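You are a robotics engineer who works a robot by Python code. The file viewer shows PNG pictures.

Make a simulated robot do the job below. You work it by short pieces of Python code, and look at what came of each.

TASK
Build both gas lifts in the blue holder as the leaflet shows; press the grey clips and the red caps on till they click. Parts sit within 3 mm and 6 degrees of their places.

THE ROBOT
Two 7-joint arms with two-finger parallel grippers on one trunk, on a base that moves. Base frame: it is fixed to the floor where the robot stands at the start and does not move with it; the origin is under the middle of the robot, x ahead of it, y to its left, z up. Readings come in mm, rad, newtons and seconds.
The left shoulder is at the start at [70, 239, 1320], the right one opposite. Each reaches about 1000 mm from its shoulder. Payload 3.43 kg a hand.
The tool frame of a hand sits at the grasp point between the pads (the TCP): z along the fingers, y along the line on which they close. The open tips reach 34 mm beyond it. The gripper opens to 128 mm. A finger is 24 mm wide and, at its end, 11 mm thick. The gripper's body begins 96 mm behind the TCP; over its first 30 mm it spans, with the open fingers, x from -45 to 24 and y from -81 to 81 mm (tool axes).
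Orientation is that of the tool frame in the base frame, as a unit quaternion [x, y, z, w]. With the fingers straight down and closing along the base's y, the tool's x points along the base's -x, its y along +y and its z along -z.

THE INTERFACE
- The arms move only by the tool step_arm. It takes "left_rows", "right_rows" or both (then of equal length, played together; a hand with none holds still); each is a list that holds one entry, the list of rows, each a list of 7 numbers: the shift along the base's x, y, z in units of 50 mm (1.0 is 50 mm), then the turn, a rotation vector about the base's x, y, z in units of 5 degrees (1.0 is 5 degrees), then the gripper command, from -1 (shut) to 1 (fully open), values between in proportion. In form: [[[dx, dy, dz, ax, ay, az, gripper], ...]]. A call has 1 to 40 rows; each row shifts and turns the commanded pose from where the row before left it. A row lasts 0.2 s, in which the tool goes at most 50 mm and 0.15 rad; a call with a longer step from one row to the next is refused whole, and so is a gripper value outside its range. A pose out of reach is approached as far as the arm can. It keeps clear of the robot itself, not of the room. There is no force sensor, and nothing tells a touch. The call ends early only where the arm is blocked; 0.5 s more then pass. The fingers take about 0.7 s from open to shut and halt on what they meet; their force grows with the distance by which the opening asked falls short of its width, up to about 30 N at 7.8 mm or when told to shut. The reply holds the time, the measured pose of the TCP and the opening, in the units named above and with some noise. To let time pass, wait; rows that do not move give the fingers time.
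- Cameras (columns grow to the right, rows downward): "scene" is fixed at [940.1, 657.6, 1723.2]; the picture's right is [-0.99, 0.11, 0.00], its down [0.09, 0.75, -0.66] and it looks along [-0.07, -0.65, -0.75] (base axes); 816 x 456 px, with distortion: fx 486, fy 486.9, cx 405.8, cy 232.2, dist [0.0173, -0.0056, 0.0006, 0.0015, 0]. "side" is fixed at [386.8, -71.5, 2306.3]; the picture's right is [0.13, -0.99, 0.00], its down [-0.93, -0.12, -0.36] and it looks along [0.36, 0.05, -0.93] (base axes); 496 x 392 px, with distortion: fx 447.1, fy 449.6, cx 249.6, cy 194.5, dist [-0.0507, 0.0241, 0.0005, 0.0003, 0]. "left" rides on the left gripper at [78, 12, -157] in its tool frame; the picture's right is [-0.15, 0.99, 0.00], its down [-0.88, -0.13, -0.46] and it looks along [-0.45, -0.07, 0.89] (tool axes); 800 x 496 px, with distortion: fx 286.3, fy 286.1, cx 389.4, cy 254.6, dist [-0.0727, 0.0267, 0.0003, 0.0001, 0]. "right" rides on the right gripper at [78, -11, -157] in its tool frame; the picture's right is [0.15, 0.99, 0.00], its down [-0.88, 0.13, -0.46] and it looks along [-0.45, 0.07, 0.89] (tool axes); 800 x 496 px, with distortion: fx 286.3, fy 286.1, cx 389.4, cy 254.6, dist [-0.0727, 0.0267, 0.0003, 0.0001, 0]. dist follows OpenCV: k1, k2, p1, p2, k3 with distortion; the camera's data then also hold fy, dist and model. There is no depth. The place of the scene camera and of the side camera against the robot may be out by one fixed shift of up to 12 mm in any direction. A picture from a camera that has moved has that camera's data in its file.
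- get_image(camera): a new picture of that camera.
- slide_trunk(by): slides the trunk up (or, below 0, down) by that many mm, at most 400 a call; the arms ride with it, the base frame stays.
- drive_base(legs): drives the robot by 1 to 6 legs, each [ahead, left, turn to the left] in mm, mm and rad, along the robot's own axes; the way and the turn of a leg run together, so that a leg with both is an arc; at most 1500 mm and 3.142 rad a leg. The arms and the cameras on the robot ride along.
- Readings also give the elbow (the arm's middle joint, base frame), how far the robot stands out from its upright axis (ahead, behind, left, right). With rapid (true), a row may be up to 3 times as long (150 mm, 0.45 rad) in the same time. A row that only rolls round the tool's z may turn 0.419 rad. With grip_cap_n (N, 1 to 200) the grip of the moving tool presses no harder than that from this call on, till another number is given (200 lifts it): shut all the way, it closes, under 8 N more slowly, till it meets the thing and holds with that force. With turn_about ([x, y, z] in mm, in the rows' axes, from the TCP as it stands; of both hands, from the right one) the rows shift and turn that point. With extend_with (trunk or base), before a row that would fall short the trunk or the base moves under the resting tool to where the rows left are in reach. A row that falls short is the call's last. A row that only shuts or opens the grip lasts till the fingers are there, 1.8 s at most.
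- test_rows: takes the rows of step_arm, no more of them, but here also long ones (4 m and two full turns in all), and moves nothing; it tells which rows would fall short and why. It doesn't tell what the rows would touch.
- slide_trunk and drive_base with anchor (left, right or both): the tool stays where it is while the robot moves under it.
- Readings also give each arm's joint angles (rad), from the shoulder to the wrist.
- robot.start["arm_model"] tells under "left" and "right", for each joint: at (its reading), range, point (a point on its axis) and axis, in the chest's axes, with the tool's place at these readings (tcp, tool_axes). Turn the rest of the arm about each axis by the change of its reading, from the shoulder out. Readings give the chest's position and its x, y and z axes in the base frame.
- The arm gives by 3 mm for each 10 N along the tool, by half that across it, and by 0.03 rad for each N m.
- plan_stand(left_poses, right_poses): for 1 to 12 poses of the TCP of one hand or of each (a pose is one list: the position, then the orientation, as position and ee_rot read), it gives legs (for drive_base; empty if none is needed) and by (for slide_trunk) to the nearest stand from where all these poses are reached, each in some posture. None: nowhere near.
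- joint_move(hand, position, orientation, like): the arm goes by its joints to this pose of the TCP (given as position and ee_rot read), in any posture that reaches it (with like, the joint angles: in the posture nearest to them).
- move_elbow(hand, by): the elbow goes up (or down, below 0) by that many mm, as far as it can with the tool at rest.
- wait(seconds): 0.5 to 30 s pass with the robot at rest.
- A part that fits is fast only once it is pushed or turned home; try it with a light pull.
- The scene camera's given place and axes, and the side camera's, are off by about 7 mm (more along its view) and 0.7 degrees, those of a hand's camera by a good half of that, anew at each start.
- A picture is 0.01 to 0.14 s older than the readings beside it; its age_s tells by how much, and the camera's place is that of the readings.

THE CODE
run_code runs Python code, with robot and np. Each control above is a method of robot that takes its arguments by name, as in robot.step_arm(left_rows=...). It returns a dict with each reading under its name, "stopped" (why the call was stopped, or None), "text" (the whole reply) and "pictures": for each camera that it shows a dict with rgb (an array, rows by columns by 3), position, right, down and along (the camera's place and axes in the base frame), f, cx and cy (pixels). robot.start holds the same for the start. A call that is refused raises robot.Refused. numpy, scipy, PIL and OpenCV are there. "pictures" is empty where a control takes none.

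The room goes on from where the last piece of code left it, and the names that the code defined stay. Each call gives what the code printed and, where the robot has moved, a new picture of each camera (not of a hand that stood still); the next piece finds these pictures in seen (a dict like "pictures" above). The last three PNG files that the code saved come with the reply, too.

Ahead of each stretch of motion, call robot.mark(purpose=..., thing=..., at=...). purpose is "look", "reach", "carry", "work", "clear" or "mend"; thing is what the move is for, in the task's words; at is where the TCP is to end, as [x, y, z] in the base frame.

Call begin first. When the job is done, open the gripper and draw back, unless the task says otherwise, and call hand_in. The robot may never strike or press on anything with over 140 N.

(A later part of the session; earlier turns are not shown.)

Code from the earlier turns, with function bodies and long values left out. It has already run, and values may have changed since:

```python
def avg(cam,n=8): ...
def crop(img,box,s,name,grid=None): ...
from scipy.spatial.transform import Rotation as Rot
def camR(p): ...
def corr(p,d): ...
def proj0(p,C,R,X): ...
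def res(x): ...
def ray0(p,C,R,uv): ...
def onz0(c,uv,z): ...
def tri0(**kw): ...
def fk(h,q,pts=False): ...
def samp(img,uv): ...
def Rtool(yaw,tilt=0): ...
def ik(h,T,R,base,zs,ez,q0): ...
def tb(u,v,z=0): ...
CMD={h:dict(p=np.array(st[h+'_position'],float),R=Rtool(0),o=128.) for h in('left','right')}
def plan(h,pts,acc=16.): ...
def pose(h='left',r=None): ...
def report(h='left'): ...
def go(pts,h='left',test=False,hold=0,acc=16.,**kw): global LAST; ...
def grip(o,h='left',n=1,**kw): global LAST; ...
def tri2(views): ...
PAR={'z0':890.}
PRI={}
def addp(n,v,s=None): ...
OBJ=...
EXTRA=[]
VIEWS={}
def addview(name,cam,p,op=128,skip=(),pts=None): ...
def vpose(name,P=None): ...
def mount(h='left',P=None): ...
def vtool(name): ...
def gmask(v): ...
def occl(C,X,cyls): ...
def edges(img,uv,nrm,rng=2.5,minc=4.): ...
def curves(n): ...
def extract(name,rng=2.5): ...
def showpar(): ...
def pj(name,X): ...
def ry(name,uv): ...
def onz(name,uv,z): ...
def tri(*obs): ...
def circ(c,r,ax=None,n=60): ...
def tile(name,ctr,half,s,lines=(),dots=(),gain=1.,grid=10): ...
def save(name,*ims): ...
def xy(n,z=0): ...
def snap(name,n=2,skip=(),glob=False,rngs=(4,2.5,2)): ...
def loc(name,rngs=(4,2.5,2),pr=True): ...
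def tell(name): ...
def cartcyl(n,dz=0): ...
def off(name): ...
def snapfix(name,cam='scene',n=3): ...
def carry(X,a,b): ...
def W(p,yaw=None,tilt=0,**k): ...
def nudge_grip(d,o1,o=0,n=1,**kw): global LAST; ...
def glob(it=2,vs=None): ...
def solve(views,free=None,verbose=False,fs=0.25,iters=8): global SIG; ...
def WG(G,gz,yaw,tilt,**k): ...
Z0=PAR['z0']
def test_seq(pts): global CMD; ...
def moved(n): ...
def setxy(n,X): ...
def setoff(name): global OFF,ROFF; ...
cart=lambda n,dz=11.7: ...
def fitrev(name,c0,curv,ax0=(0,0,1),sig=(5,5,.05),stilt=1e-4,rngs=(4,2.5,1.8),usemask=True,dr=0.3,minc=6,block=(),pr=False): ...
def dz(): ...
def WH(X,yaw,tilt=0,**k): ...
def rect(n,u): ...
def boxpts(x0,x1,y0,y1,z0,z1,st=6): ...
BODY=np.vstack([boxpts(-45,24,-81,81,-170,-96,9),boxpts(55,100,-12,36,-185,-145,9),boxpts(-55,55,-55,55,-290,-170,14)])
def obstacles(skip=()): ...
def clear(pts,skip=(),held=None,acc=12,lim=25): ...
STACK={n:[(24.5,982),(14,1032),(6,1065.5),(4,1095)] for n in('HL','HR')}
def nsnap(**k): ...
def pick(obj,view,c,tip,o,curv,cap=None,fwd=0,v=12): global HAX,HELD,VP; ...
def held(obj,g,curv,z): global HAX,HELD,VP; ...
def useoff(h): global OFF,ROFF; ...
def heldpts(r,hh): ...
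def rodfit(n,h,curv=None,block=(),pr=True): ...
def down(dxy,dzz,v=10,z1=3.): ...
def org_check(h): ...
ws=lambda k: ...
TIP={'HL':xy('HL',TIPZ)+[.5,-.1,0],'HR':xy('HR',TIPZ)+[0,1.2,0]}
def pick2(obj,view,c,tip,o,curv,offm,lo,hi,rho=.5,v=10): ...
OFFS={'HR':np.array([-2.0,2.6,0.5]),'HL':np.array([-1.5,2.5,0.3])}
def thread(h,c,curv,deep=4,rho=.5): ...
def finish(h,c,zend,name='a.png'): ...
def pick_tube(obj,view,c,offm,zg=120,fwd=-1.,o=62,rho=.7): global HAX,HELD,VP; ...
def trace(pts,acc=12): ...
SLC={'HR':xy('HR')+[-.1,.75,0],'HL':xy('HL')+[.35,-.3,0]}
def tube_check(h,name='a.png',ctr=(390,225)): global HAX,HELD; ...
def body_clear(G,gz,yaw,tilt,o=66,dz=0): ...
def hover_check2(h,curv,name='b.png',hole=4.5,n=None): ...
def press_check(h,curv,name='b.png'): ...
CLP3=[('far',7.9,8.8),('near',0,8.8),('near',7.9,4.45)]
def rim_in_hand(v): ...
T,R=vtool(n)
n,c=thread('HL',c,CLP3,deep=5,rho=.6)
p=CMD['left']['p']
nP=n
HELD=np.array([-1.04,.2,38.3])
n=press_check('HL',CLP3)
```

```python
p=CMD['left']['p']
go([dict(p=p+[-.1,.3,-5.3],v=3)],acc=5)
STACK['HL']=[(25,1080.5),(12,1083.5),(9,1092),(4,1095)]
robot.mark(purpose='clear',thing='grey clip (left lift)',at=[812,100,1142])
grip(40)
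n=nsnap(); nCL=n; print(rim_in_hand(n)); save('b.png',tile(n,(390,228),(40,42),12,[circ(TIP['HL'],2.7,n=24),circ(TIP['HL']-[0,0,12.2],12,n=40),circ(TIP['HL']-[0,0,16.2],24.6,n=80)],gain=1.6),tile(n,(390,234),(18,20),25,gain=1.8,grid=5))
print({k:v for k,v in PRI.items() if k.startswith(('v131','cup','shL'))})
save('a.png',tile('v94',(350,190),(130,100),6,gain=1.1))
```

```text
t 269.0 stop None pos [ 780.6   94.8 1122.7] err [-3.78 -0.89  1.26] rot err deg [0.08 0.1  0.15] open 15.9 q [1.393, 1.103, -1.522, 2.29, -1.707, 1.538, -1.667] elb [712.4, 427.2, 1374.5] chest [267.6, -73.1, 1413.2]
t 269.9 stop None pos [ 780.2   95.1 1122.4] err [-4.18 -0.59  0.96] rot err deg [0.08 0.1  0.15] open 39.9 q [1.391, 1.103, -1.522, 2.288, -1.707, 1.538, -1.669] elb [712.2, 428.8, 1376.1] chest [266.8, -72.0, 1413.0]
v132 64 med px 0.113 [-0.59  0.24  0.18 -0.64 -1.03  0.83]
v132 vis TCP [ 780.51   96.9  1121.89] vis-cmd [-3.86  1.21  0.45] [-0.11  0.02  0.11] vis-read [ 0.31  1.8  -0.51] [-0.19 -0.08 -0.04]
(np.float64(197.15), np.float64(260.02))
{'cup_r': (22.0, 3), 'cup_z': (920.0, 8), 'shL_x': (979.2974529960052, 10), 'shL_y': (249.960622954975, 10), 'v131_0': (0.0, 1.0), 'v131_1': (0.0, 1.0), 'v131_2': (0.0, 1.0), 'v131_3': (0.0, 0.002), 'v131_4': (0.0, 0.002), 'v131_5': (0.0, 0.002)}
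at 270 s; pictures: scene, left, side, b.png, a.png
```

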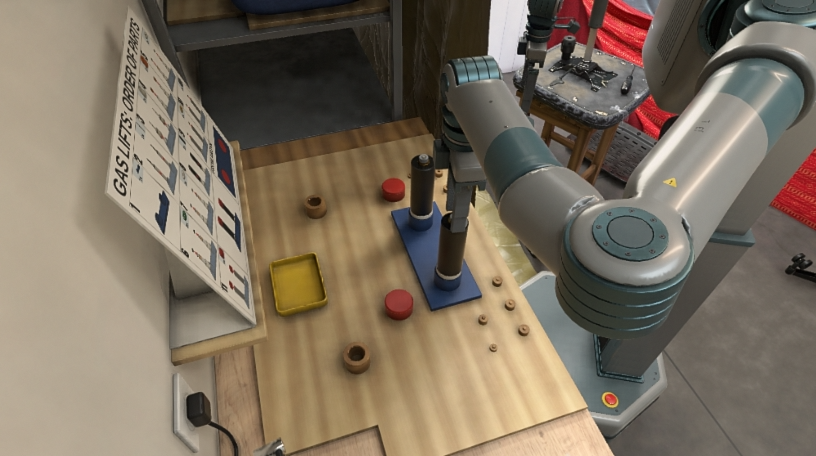

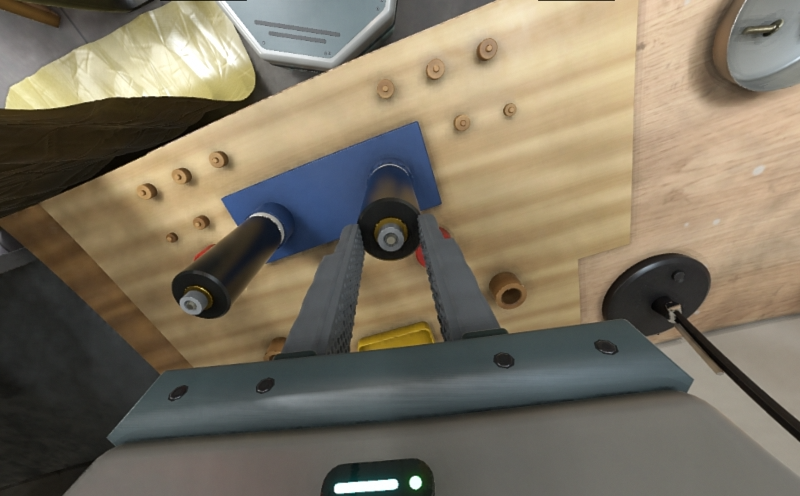

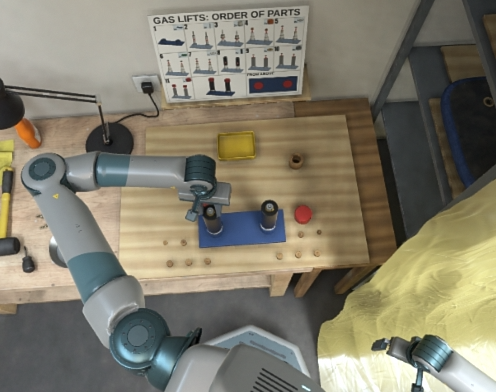

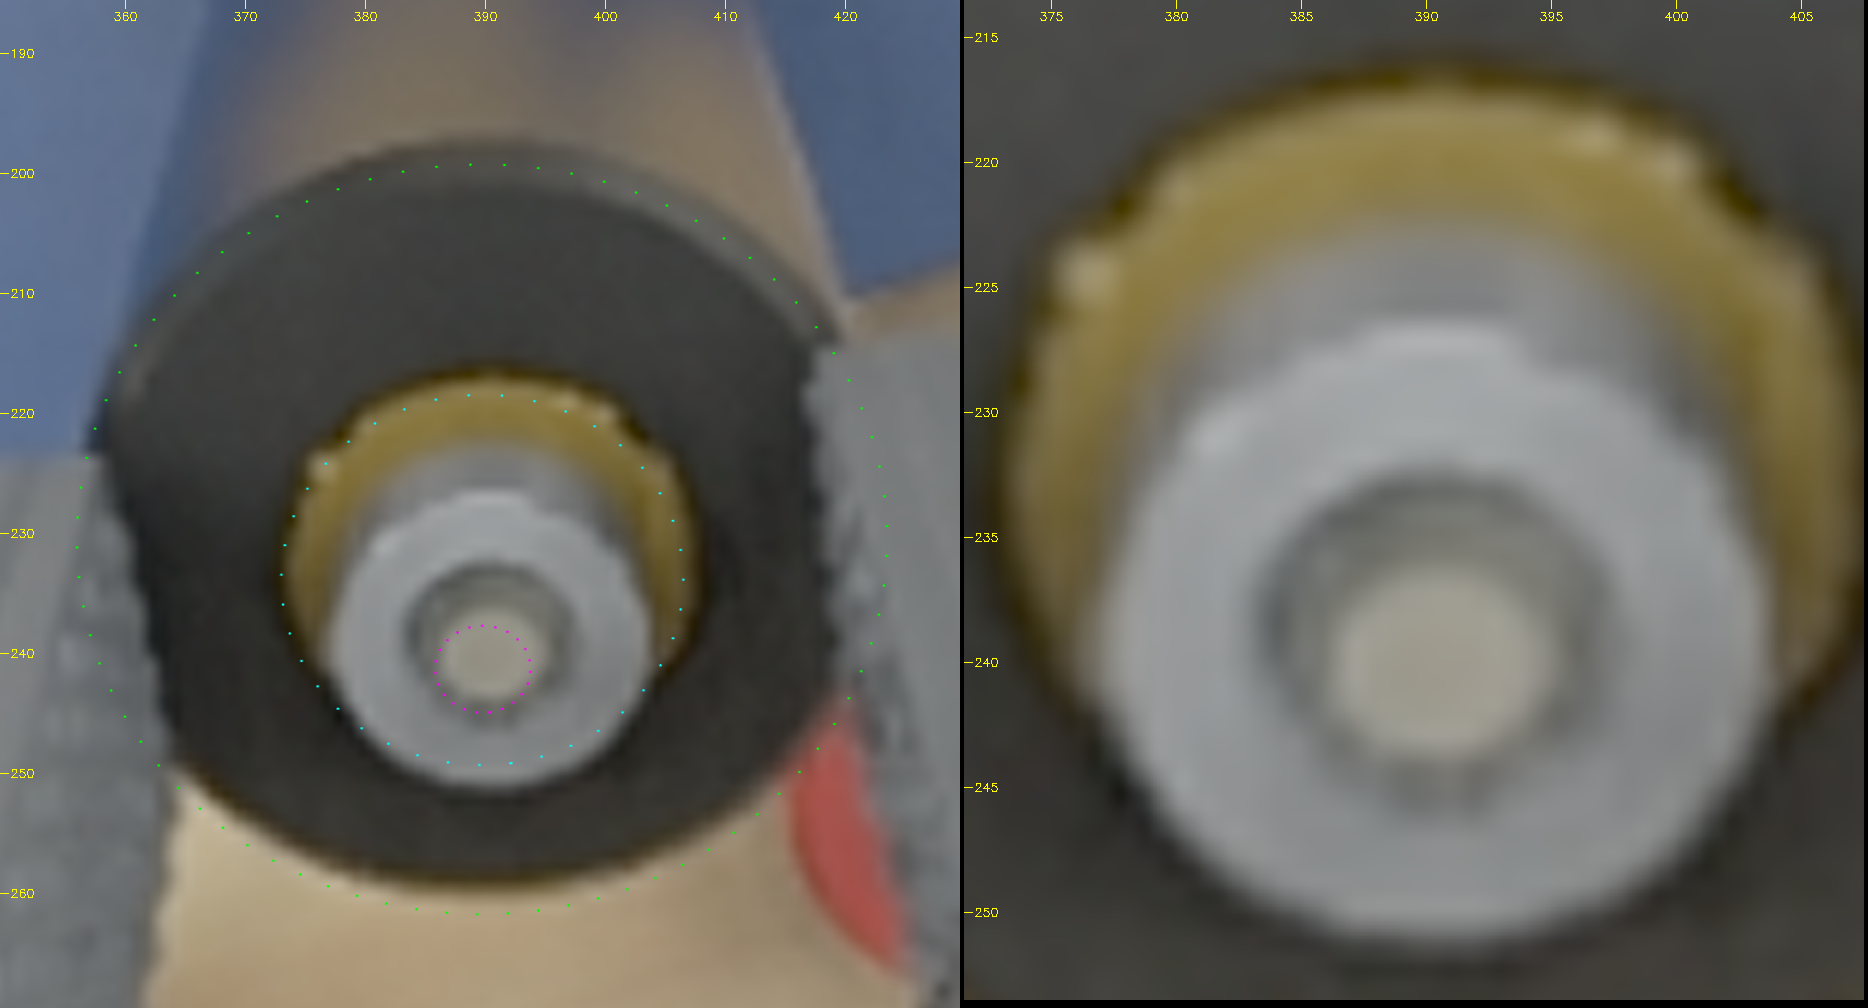

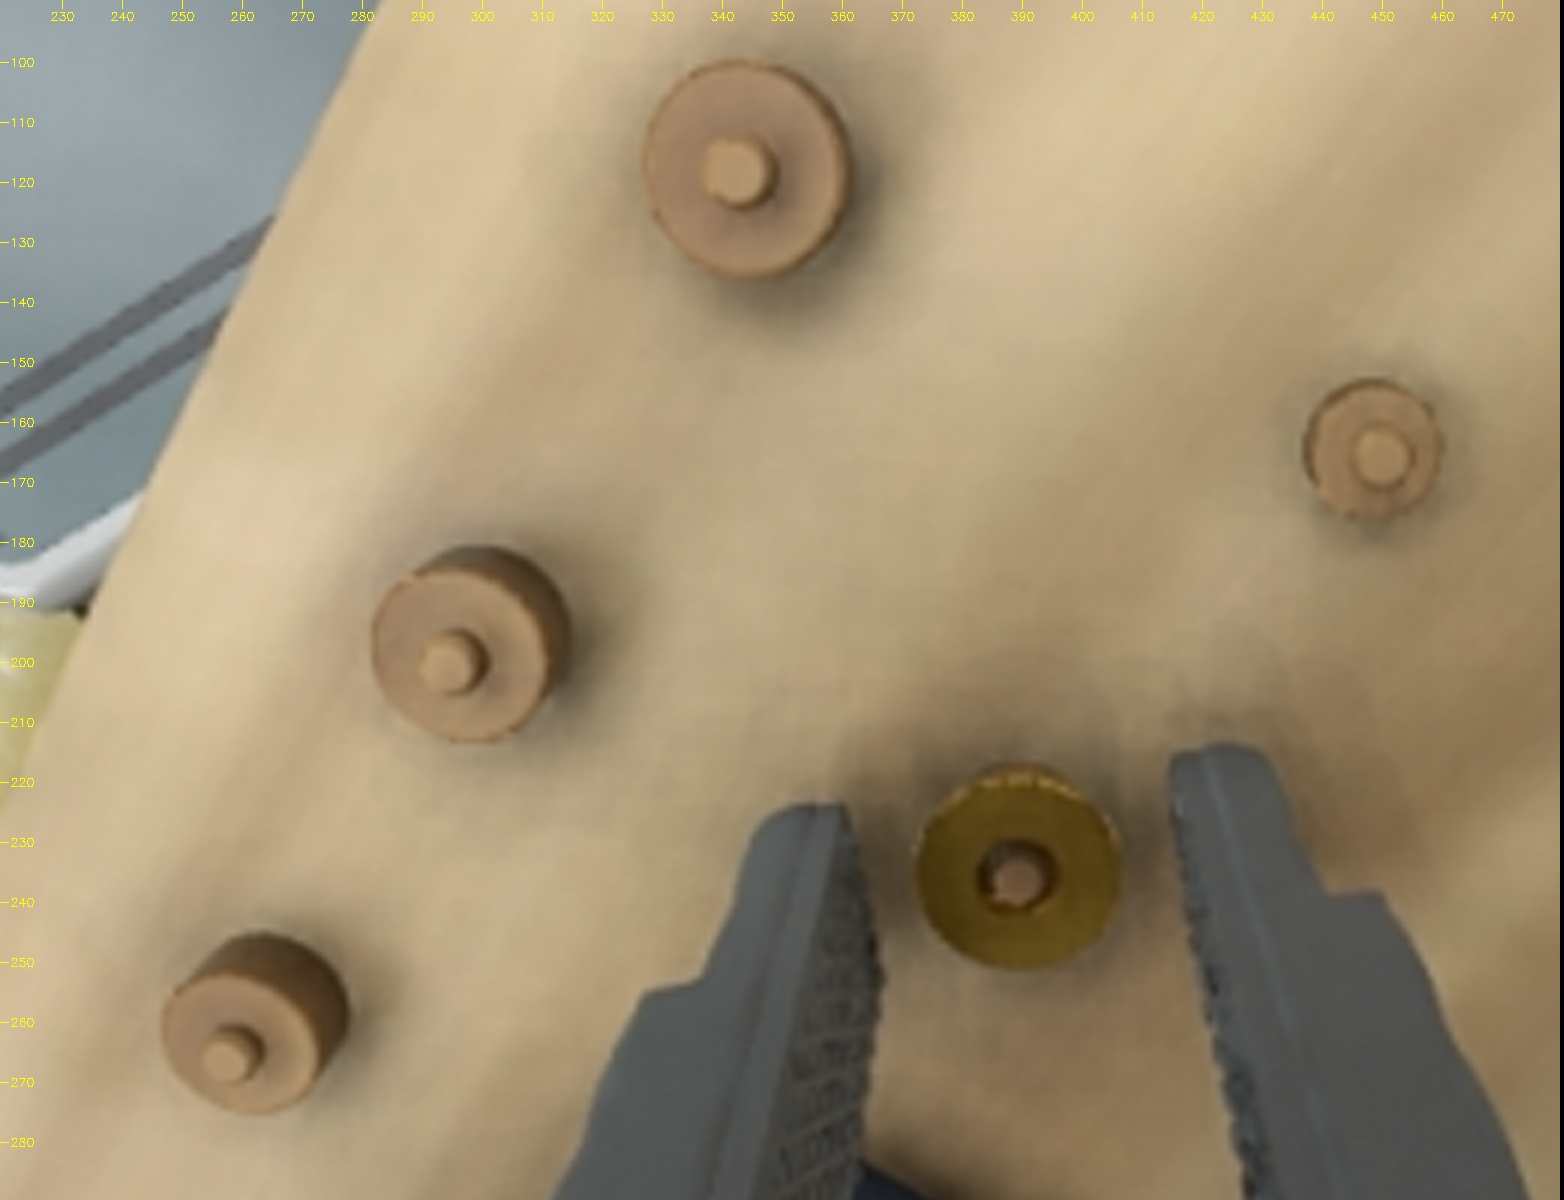

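```python
PEG={'p1':('peg',(386,90)),'p2':('peg',(435,70)),'p3':('peg',(487,49)),'p4':('pegb',(461,123)),'p5':('pegs',(510,111)),'p6':('peg',(218,159)),'p7':('peg',(181,176)),'p8':('peg',(147,191)),'p9':('pegb',(201,223)),'p10':('pegs',(171,238))}
for t_,r_ in(('peg',10.3),('pegb',9.),('pegs',7.)): addp(t_+'_r',r_,1.5); addp(t_+'_z',901.2,1.5)
for k,(t_,uv) in PEG.items():
    X=onz('v132',uv,899)[0]; addp(k+'_x',X[0],5); addp(k+'_y',X[1],5); OBJ[k]=t_
vs=['v66','v68','v73','v74','v75','v80','v82','v88','v90','v93','v94','v97','v98','v100','v101','v104','v106','v111','v117','v121','v124','v125','v126','v129','v131','v132']
for k in VIEWS:
    v=VIEWS[k]; num=int(k[1:]) if k[0]=='v' and k[1:].isdigit() else 0
    if num<72: v['skip']|={'p7'}
    if num<65: v['skip']|={'p2'}
    if num<96: v['skip']|={'p4'}
    if num<103: v['skip']|={'p9'}
    if num<60: v['skip']|=set(PEG)
pk=lambda k:k.startswith('peg') or k.rsplit('_',1)[0] in PEG
for rng,joint in((4,False),(3,False),(2.5,True),(2,True)):
    for v in vs: extract(v,rng)
    solve(vs,(lambda k:pk(k) or k.rsplit('_',1)[0] in vs) if joint else pk,iters=5)
print({k:round(v,1) for k,v in PAR.items() if pk(k)})
for v in vs[-8:]: print(v,sum(len(e['w']) for e in VIEWS[v]['E']),vtool(v)[0])
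E=np.vstack([e['uv'] for e in VIEWS['v132']['E']]); save('a.png',tile('v132',(340,160),(210,130),4.4,dots=E))
```

```text
{'peg_r': 10.0, 'peg_z': 900.9, 'pegb_r': 9.1, 'pegb_z': 900.7, 'pegs_r': 7.2, 'pegs_z': 894.7, 'p1_x': 679.4, 'p1_y': 106.6, 'p2_x': 667.8, 'p2_y': 165.3, 'p3_x': 656.2, 'p3_y': 224.1, 'p4_x': 728.5, 'p4_y': 192.8, 'p5_x': 721.7, 'p5_y': 252.4, 'p6_x': 724.3, 'p6_y': -118.8, 'p7_x': 736.0, 'p7_y': -177.6, 'p8_x': 747.5, 'p8_y': -236.4, 'p9_x': 802.8, 'p9_y': -179.8, 'p10_x': 819.3, 'p10_y': -237.6}
v117 341 [ 814.44  -69.88 1120.82]
v121 339 [ 815.62  -68.95 1124.45]
v124 342 [ 813.41  -69.64 1121.46]
v125 224 [834.4  276.84 953.83]
v126 217 [833.9  277.58 930.13]
v129 277 [ 781.83   96.93 1130.56]
v131 275 [ 782.4    96.11 1125.68]
v132 250 [ 780.55   96.82 1122.12]
at 270 s; pictures: a.png
```

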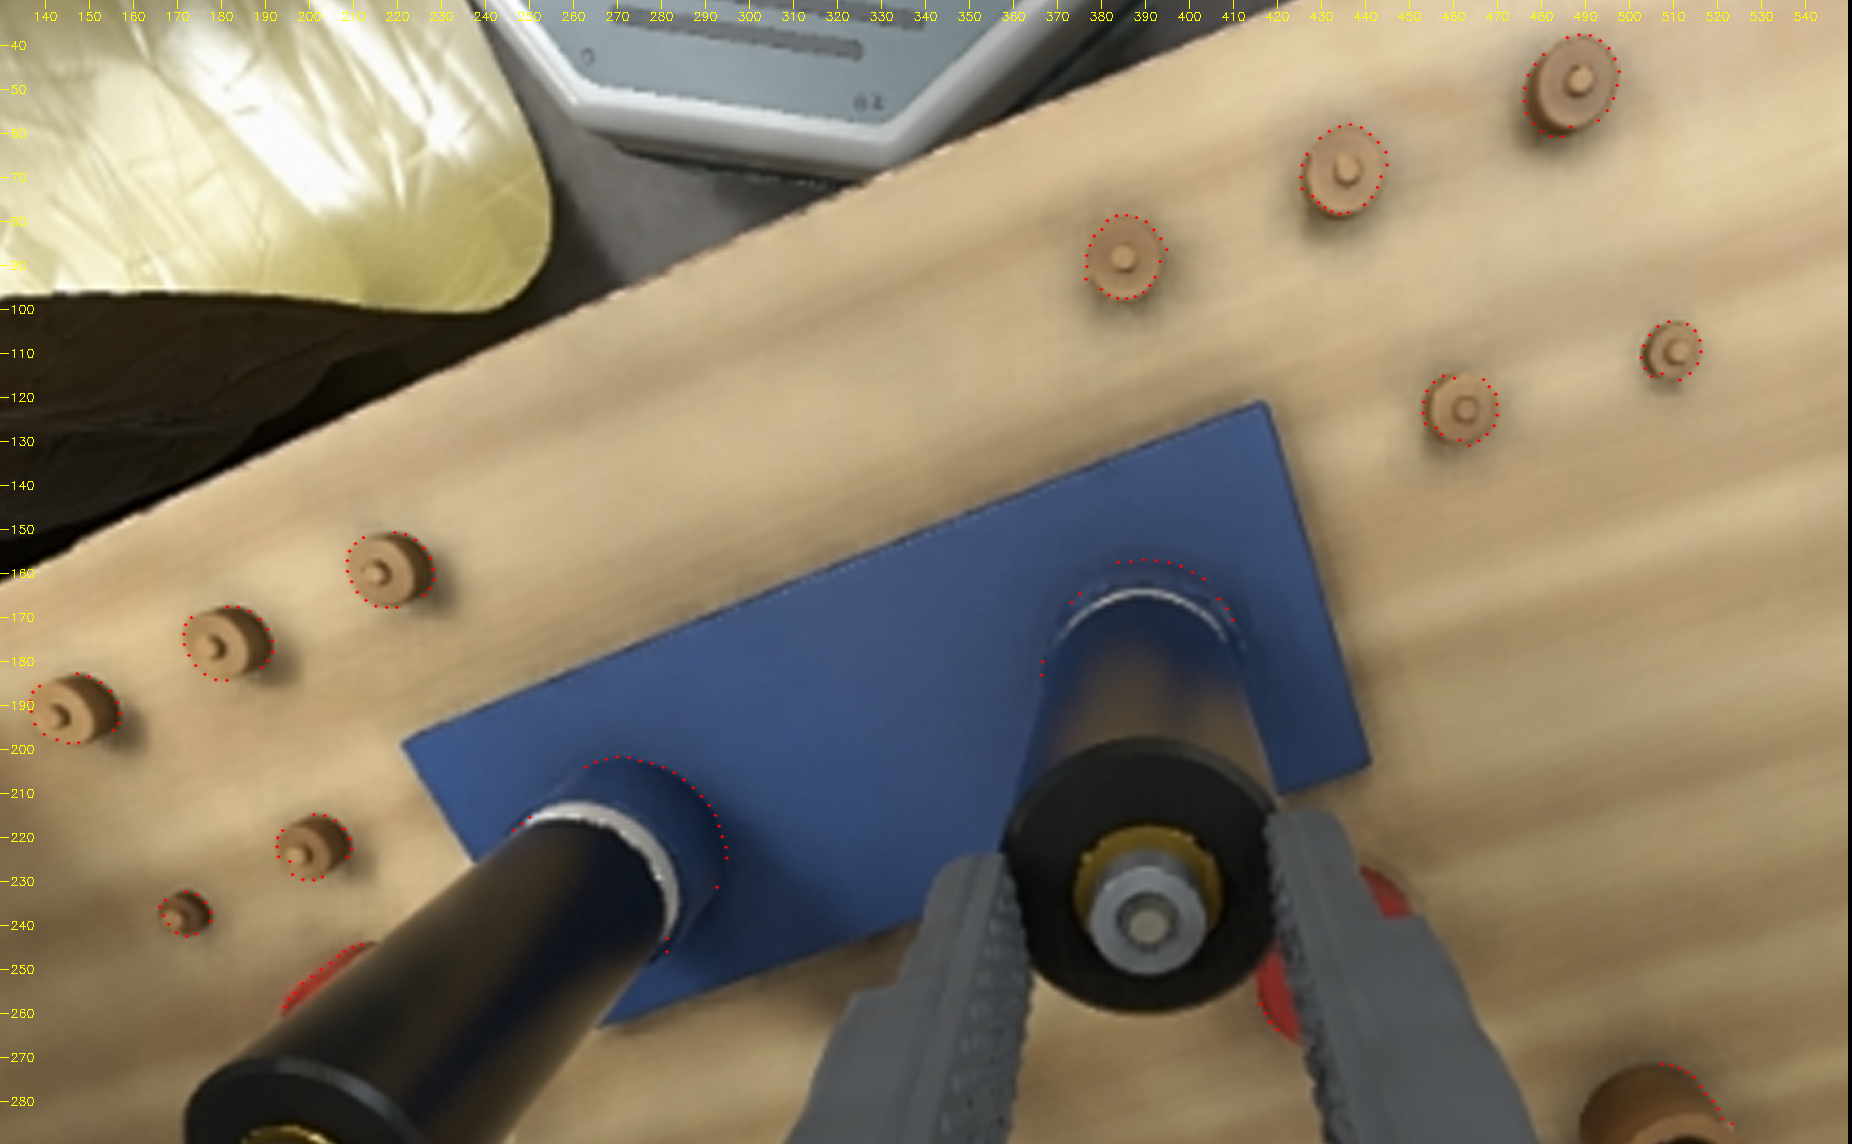

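```python
OFF=np.array([-2.2,1.2,0]); ROFF=Rot.from_rotvec(np.radians([.08,.15,.15])).as_matrix()
p=CMD['left']['p']; s=xy('capL',968)
for YC in(-10,-20,-30):
    pts=[dict(p=p+[26,0,18],v=22,r=14),W(s+[2,2,160],YC*.8,0,v=40,r=45,o=66),W(s+[1,1,90],YC,v=40,r=20,o=74),W(s,YC,v=30)]
    print(YC); clear(pts+[W(s-[0,0,38],YC,v=12)],skip=('capL',),lim=45)
go(pts,acc=12,test=True); print(trace(pts).round(0))
print(BODY[BODY[:,0]>60].min(0),BODY[BODY[:,0]>60].max(0))
```

```text
-10
14 rows; clearances {('fing', 'HL0'): (4.3, 0), ('fing', 'HL1'): (7.9, 0), ('fing', 'HL2'): (9.9, 1), ('fing', 'HL3'): (14.8, 1), ('body', 'HL0'): (25.8, 14), ('body', 'HL1'): (34.2, 14), ('body', 'HL2'): (33.9, 14), ('body', 'HL3'): (38.3, 14)}
-20
14 rows; clearances {('fing', 'HL0'): (4.3, 0), ('fing', 'HL1'): (7.9, 0), ('fing', 'HL2'): (9.9, 1), ('fing', 'HL3'): (14.8, 1), ('body', 'HL0'): (23.6, 14), ('body', 'HL2'): (30.4, 14), ('body', 'HL3'): (34.7, 14), ('body', 'HL1'): (31.0, 14)}
-30
16 rows; clearances {('fing', 'HL0'): (4.3, 0), ('fing', 'HL1'): (7.9, 0), ('fing', 'HL2'): (10.2, 1), ('fing', 'HL3'): (15.2, 1), ('body', 'HL0'): (20.1, 13), ('body', 'HL1'): (33.1, 13), ('body', 'HL2'): (33.4, 16), ('body', 'HL3'): (37.8, 16), ('fing', 'HL'): (40.5, 15)}
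13 every row is in reach
[[ 787.   97. 1125.]
 [ 800.   97. 1134.]
 [ 816.  102. 1138.]
 [ 834.  113. 1136.]
 [ 855.  126. 1133.]
 [ 873.  136. 1127.]
 [ 887.  145. 1111.]
 [ 890.  147. 1074.]
 [ 890.  146. 1045.]
 [ 889.  146. 1016.]
 [ 889.  146.  990.]
 [ 889.  146.  974.]
 [ 889.  145.  968.]]
[  64.  -12. -185.] [ 100.   36. -145.]
at 270 s; pictures: scene, side
```

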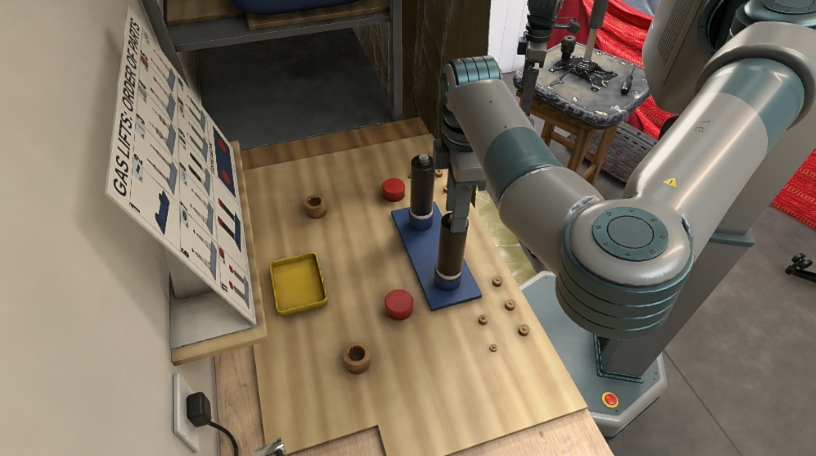

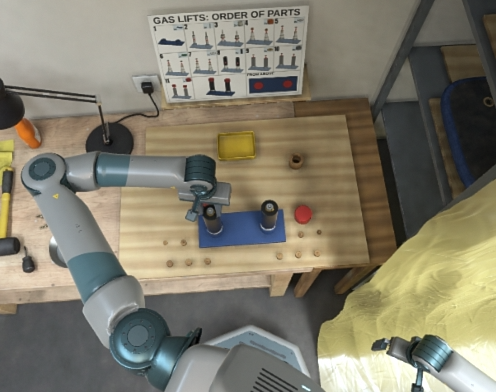

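```python
YC=-14
pts=[dict(p=p+[26,0,18],v=22,r=14),W(s+[2,2,160],YC*.8,0,v=40,r=45,o=66),W(s+[1,1,90],YC,v=40,r=20,o=74),W(s,YC,v=30)]
robot.mark(purpose='reach',thing='red cap (left lift)',at=[887.5,145.7,930])
go(pts,acc=12)
CAP=[('far',26.0,28.0),('near',0,28.05),('side',(3,23),28.05)]
n=nsnap(); c,a,d=fitrev(n,xy('capL',Z0),CAP,pr=True)
save('a.png',tile(n,(390,215),(65,55),8,dots=d,gain=1.2))
```

```text
t 272.6 stop None pos [888.8 144.6 968.9] err [-2.1   0.33  0.9 ] rot err deg [ 0.17 -0.09  0.01] open 73.8 q [1.18, 1.045, -1.602, 1.815, -1.864, 1.26, -2.281] elb [713.1, 415.8, 1317.0] chest [266.9, -70.8, 1411.8]
v133 154 med px 0.146 [-0.46 -0.45  0.25  0.48 -0.09  1.4 ]
v133 vis TCP [888.12 144.79 969.16] vis-cmd [-2.78  0.52  1.16] [ 0.15 -0.03  0.11] vis-read [-0.68  0.19  0.26] [-0.02  0.06  0.1 ]
v133 c [888.65 145.4  889.52] sd [0.12 0.08 0.05] tilt deg [-0. -0.] dr [ 0.    0.04 -0.12] med 0.12 [73, 47, 14]
at 273 s; pictures: scene, left, side, a.png
```

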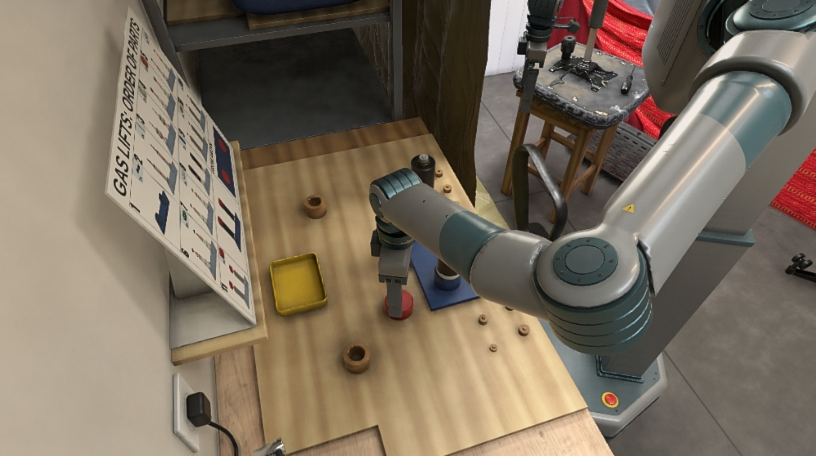

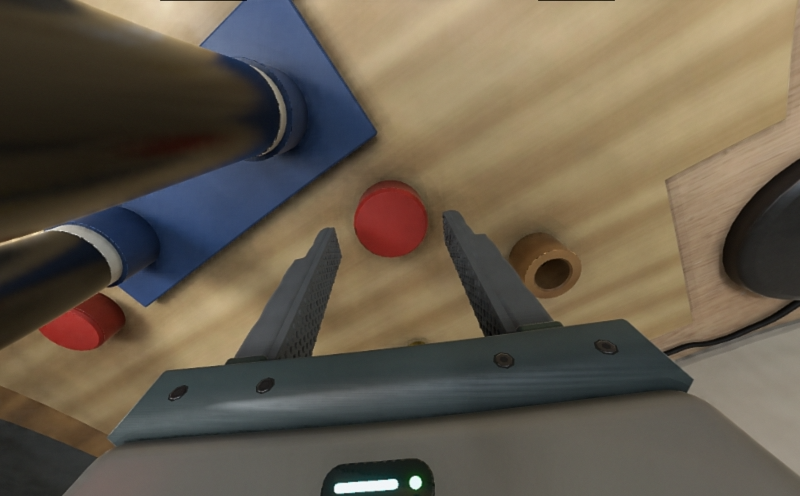

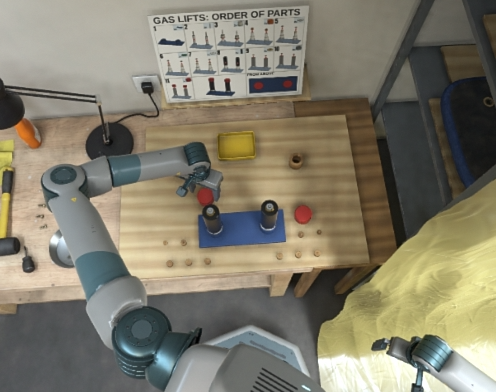

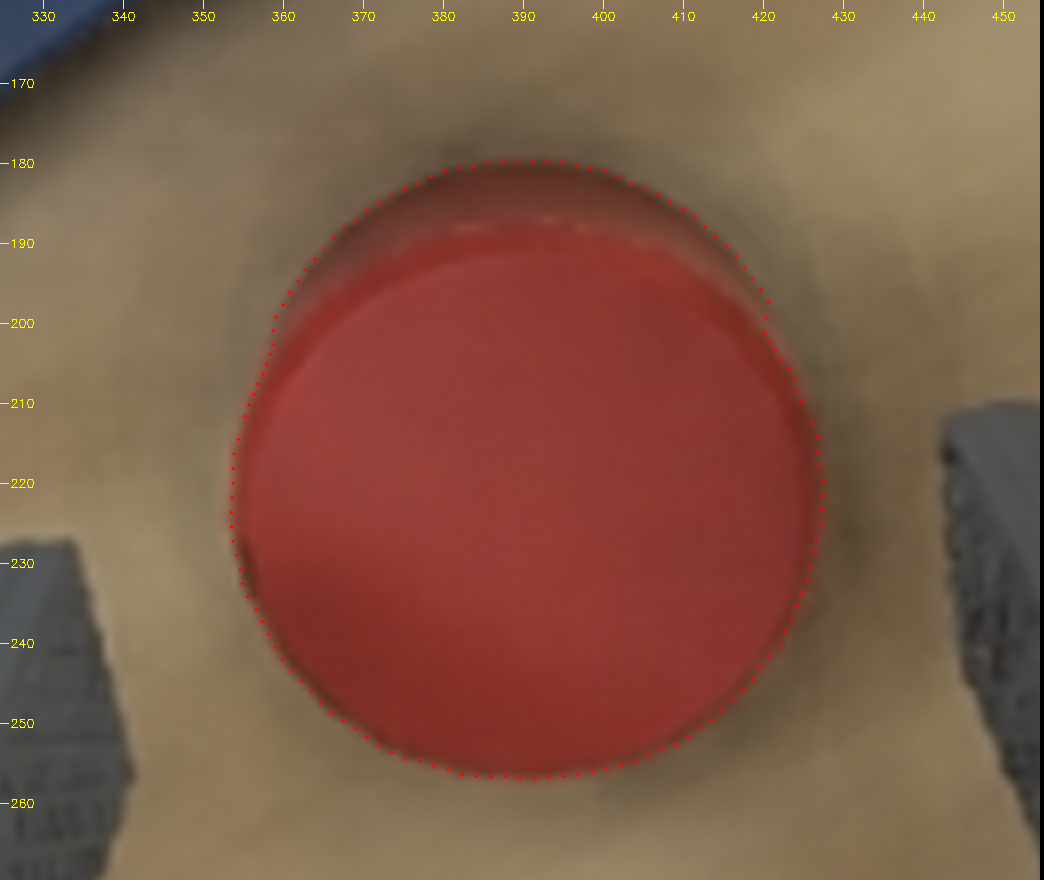

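```python
T,R=vtool(n)
pick2('capL',n,c+1.3*R[:,0],5.5,68,CAP,np.array([-2.3,1.1,.3]),3.2,8,v=14)
for v in('v129','v131','v132'):
    c1,a1,_=fitrev(v,SLC['HR']+[0,0,948.5],[('far',131,24.5),('side',(5,125),24.6),('near',0,24.3)],stilt=.004,sig=(1,1,.2),dr=.15,rngs=(2.5,2,1.5)); print(v,'HR top',c1+132.1*a1-xy('HR'),'bottom',c1-xy('HR'))
c1,_,d=fitrev('v132',TIP['HL']-[0,0,14.4],[('near',-1.8,24.6,0,60),('far',-1.5,24.6,150,180)],sig=(3,3,.01),dr=.2,rngs=(3,2,1.5),pr=True); print('HL top',c1-xy('HL'))
c2,_,d=fitrev('v124',TIP['HR']-[0,0,14.4],[('near',-1.8,24.6,0,60),('far',-1.5,24.6,150,180)],sig=(3,3,.01),dr=.2,rngs=(3,2,1.5),pr=True); print('HR top',c2-xy('HR'))
```

```text
t 274.1 stop None pos [887.5 145.1 929. ] err [-2.43  0.2   0.72] rot err deg [0.21 0.25 0.14] open 68.4 q [1.15, 1.016, -1.656, 1.758, -1.892, 1.183, -2.285] elb [716.9, 404.6, 1303.1] chest [266.7, -71.7, 1408.3]
v134 143 med px 0.198 [-0.22  1.16  0.83 -1.07  1.02 -0.59]
v134 vis TCP [887.27 145.31 929.38] vis-cmd [-2.66  0.41  1.1 ] [0.15 0.04 0.13] vis-read [-0.23  0.21  0.38] [-0.05 -0.21 -0.01]
part in tool before closing [-1.36  0.34 39.87]
t 275.1 stop None pos [887.4 144.8 928.8] err [-2.53 -0.1   0.52] rot err deg [0.21 0.25 0.26] open 55.3 q [1.15, 1.016, -1.656, 1.758, -1.892, 1.185, -2.283] elb [715.8, 405.7, 1302.2] chest [266.7, -71.7, 1408.3]
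v135 89 med px 0.164 [-0.24  0.91  0.76 -1.67  1.17 -0.5 ]
v135 vis TCP [887.01 145.02 929.11] vis-cmd [-2.92  0.12  0.82] [0.19 0.05 0.15] vis-read [-0.39  0.22  0.31] [-0.01 -0.2  -0.11]
v135 c [888.42 144.78 889.52] sd [0.2  0.11 0.05] tilt deg [0. 0.] dr [-0.09  0.13 -0.01] med 0.1 [43, 43, 1]
HELD [-1.37  0.02 39.59]
v129 HR top [  -0.49    0.72 1080.55] bottom [ -0.55   0.59 948.45]
v131 HR top [  -0.56    0.72 1080.58] bottom [ -0.81   0.78 948.48]
v132 HR top [  -0.66    0.89 1080.56] bottom [ -0.7    0.87 948.46]
v132 c [ 781.45   96.77 1080.4 ] sd [0.16 0.14 0.01] tilt deg [-0.  0.] dr [0.13 0.07] med 0.11 [38, 20]
HL top [  -1.72    0.06 1080.4 ]
v124 c [ 815.9   -69.36 1080.4 ] sd [0.16 0.14 0.01] tilt deg [-0.  0.] dr [0.18 0.12] med 0.08 [34, 20]
HR top [  -0.27    0.64 1080.4 ]
at 275 s; pictures: scene, left, side, a.png
```

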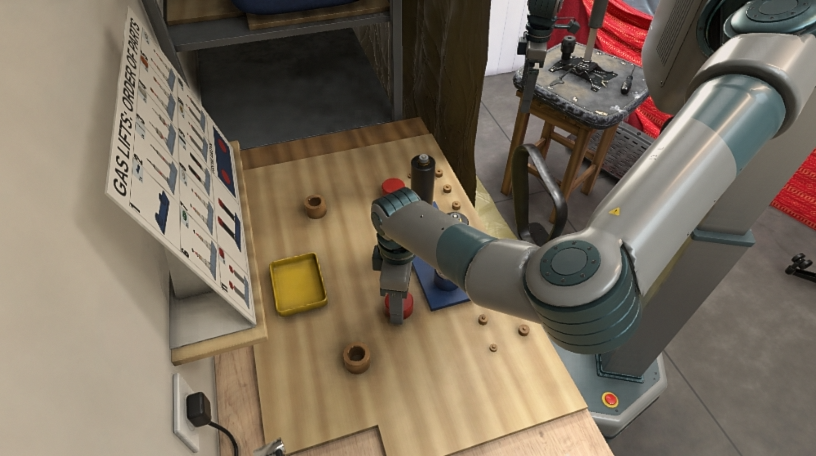

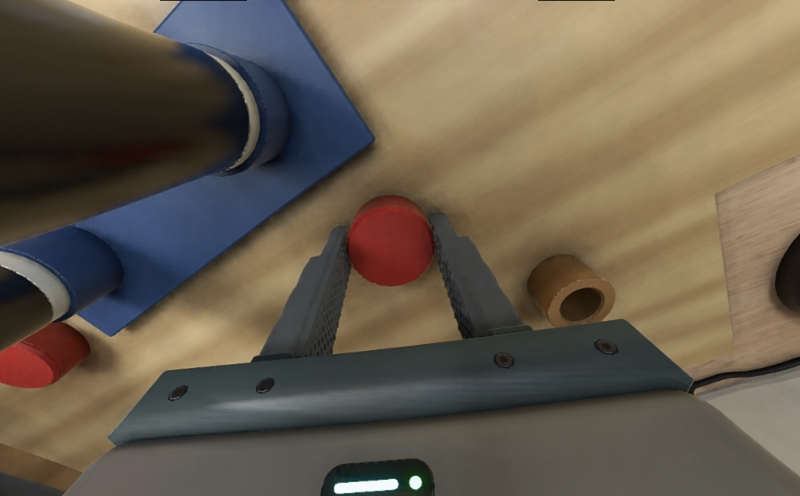

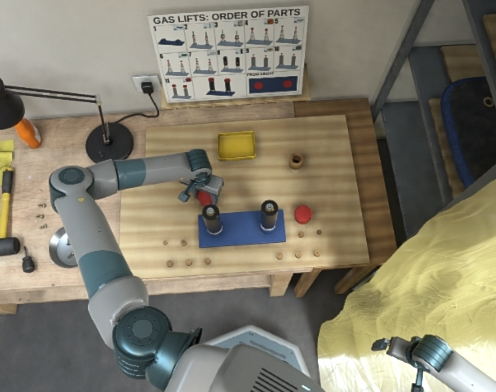

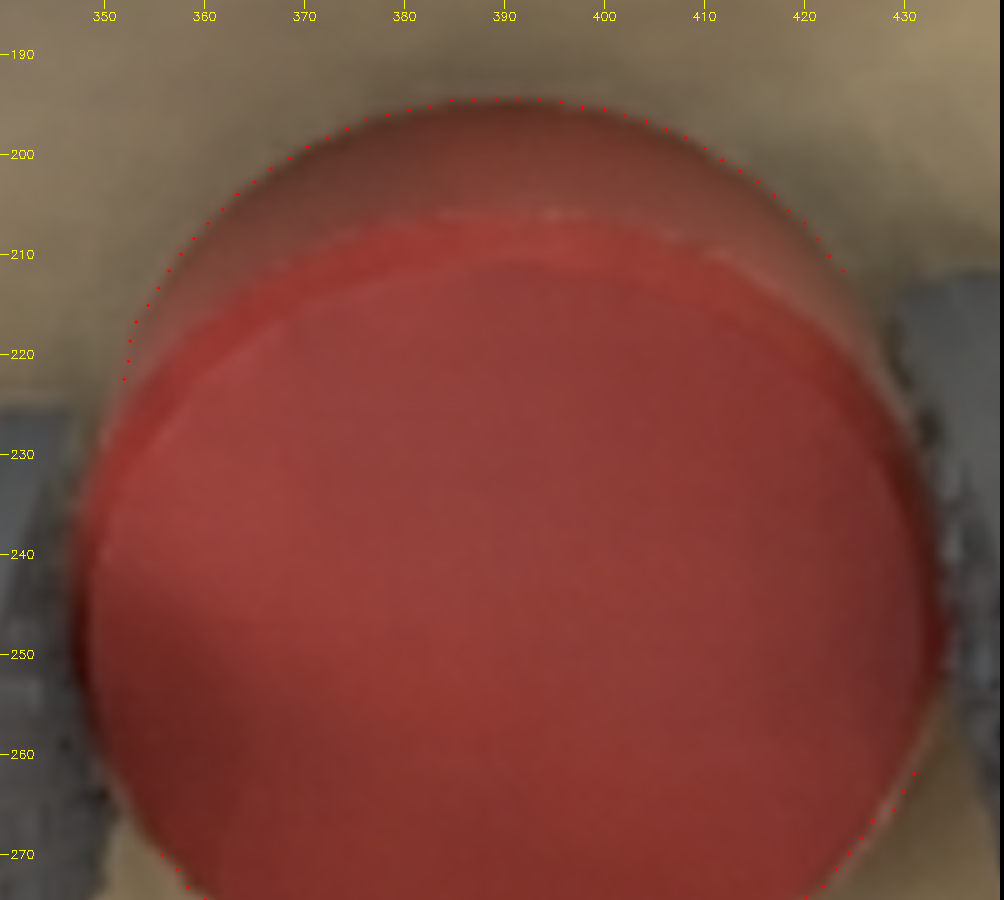

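```python
TOP={'HL':xy('HL',1080.4)+[-1.5,0,0],'HR':xy('HR',1080.4)+[-.45,.7,0]}
OFFS['HL']=np.array([-2.7,1.0,.4]); OFF=OFFS['HL'].copy(); ROFF=Rot.from_rotvec(np.radians([.05,.1,.12])).as_matrix()
HELD=np.array([-1.37,.05,39.7]); t=TOP['HL']; p=CMD['left']['p']
pts=[dict(p=p+[0,0,150],v=36,r=55),WH(t+[62,28,44],YC,v=38,r=26),WH(t+[3,1.5,44],YC,v=24,r=14),WH(t+[0,0,23],YC,v=12)]
clear(pts,held=heldpts(28.1,26.3),lim=30); rows,_=plan('left',pts,12); txt=robot.test_rows(left_rows=[rows])['text']; print(txt)
def cap_check(h,name='b.png',tube=True):
    T0=CMD['left']['p']+OFF; c0=T0+ROFF@CMD['left']['R']@HELD
    EXTRA.append((c0[0],c0[1],31,c0[2]-12,c0[2]+34)); n=nsnap(); EXTRA.pop(); T,R=vtool(n)
    c,a,d=fitrev(n,T+R@HELD,CAP[:2],ax0=-R[:,2],sig=(.3,1,2),dr=.08,rngs=(2.5,2,1.5)); o=off(n)
    print('in hand',R.T@(c-T),'by HELD: cap-top',T+R@HELD-TOP[h],'bottom z %.2f'%(T+R@HELD)[2],'axis',np.degrees(-R[:2,2]),'load ~%.0f N'%((o[2]-OFFS[h][2])/.3))
    if tube:
        try:
            c1,a1,d1=fitrev(n,TOP[h],[('side',(-125,-10),24.6),('near',-132.1,24.3)]+([('near',-1.8,24.6,0,60)] if c[2]-TOP[h][2]>17 else []),stilt=.004,sig=(2,2,.01),dr=.15,rngs=(2.5,2,1.5),block=[(c[0],c[1],29,c[2]-1,c[2]+28)],pr=True); print('tube top now - TOP',c1-TOP[h]); d=np.vstack([d,d1])
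        except Exception as e: print(e)
    save(name,tile(n,(390,215),(62,75),7,[circ(TOP[h]-[0,0,1.8],24.6,n=80)],dots=d,gain=1.5),tile(n,(390,215),(62,75),7,gain=1.6))
    return n,c
```

```text
14 rows; clearances {('body', 'HL0'): (22.5, 0), ('held', 'HL3'): (24.1, 14), ('held', 'HL2'): (21.0, 14), ('fing', 'HL2'): (23.3, 14), ('fing', 'HL3'): (26.0, 14), ('held', 'HL0'): (23.0, 14), ('held', 'HL1'): (24.7, 14), ('fing', 'HL0'): (26.1, 14), ('fing', 'HL1'): (27.6, 14)}
every row is in reach
at 275 s; pictures: scene, side
```

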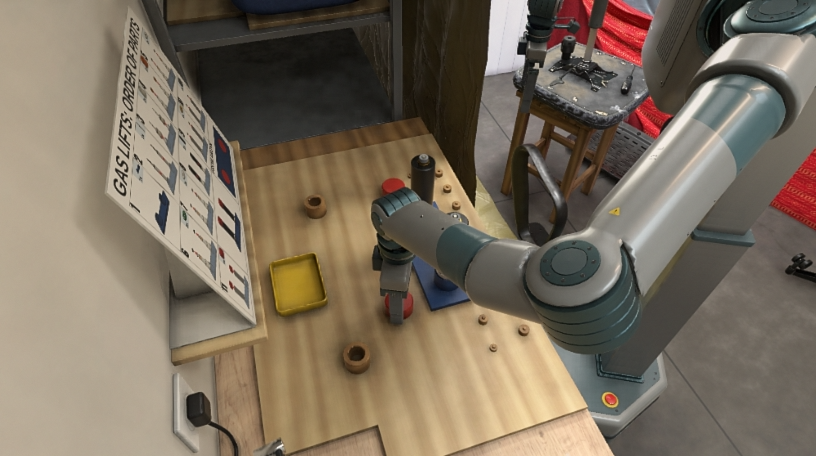

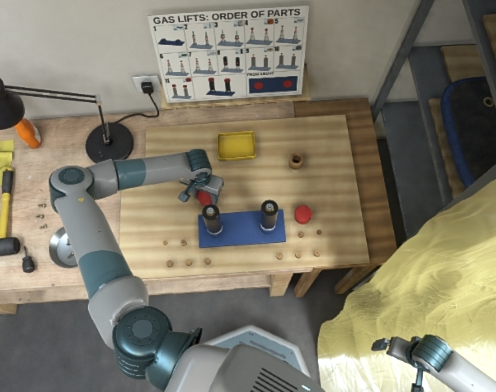

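```python
robot.mark(purpose='carry',thing='red cap (left lift)',at=[780.4,97,1118])
go(pts,acc=12)
n,c=cap_check('HL')
```

```text
t 278.4 stop None pos [ 779.3   95.5 1143.7] err [-3.73 -0.5   1.  ] rot err deg [0.18 0.2  0.23] open 55.4 q [1.443, 1.105, -1.504, 2.302, -1.646, 1.574, -1.904] elb [714.8, 428.2, 1382.4] chest [267.0, -71.4, 1408.3]
v136 235 med px 0.163 [-0.48  0.48  0.81 -0.94  0.    0.5 ]
v136 vis TCP [ 779.01   96.83 1143.01] vis-cmd [-4.01  0.83  0.31] [0.12 0.14 0.11] vis-read [-0.29  1.33 -0.69] [-0.05 -0.06 -0.11]
in hand [-1.21  0.03 39.45] by HELD: cap-top [-1.34 -0.12 22.91] bottom z 1103.31 axis [ 0.04 -0.07] load ~-0 N
v136 c [ 781.63   96.92 1080.4 ] sd [0.18 0.17 0.01] tilt deg [-0.03  0.2 ] dr [ 0.18 -0.07 -0.01] med 0.09 [77, 47, 17]
tube top now - TOP [-0.04  0.21  0.  ]
at 278 s; pictures: scene, left, side, b.png
```

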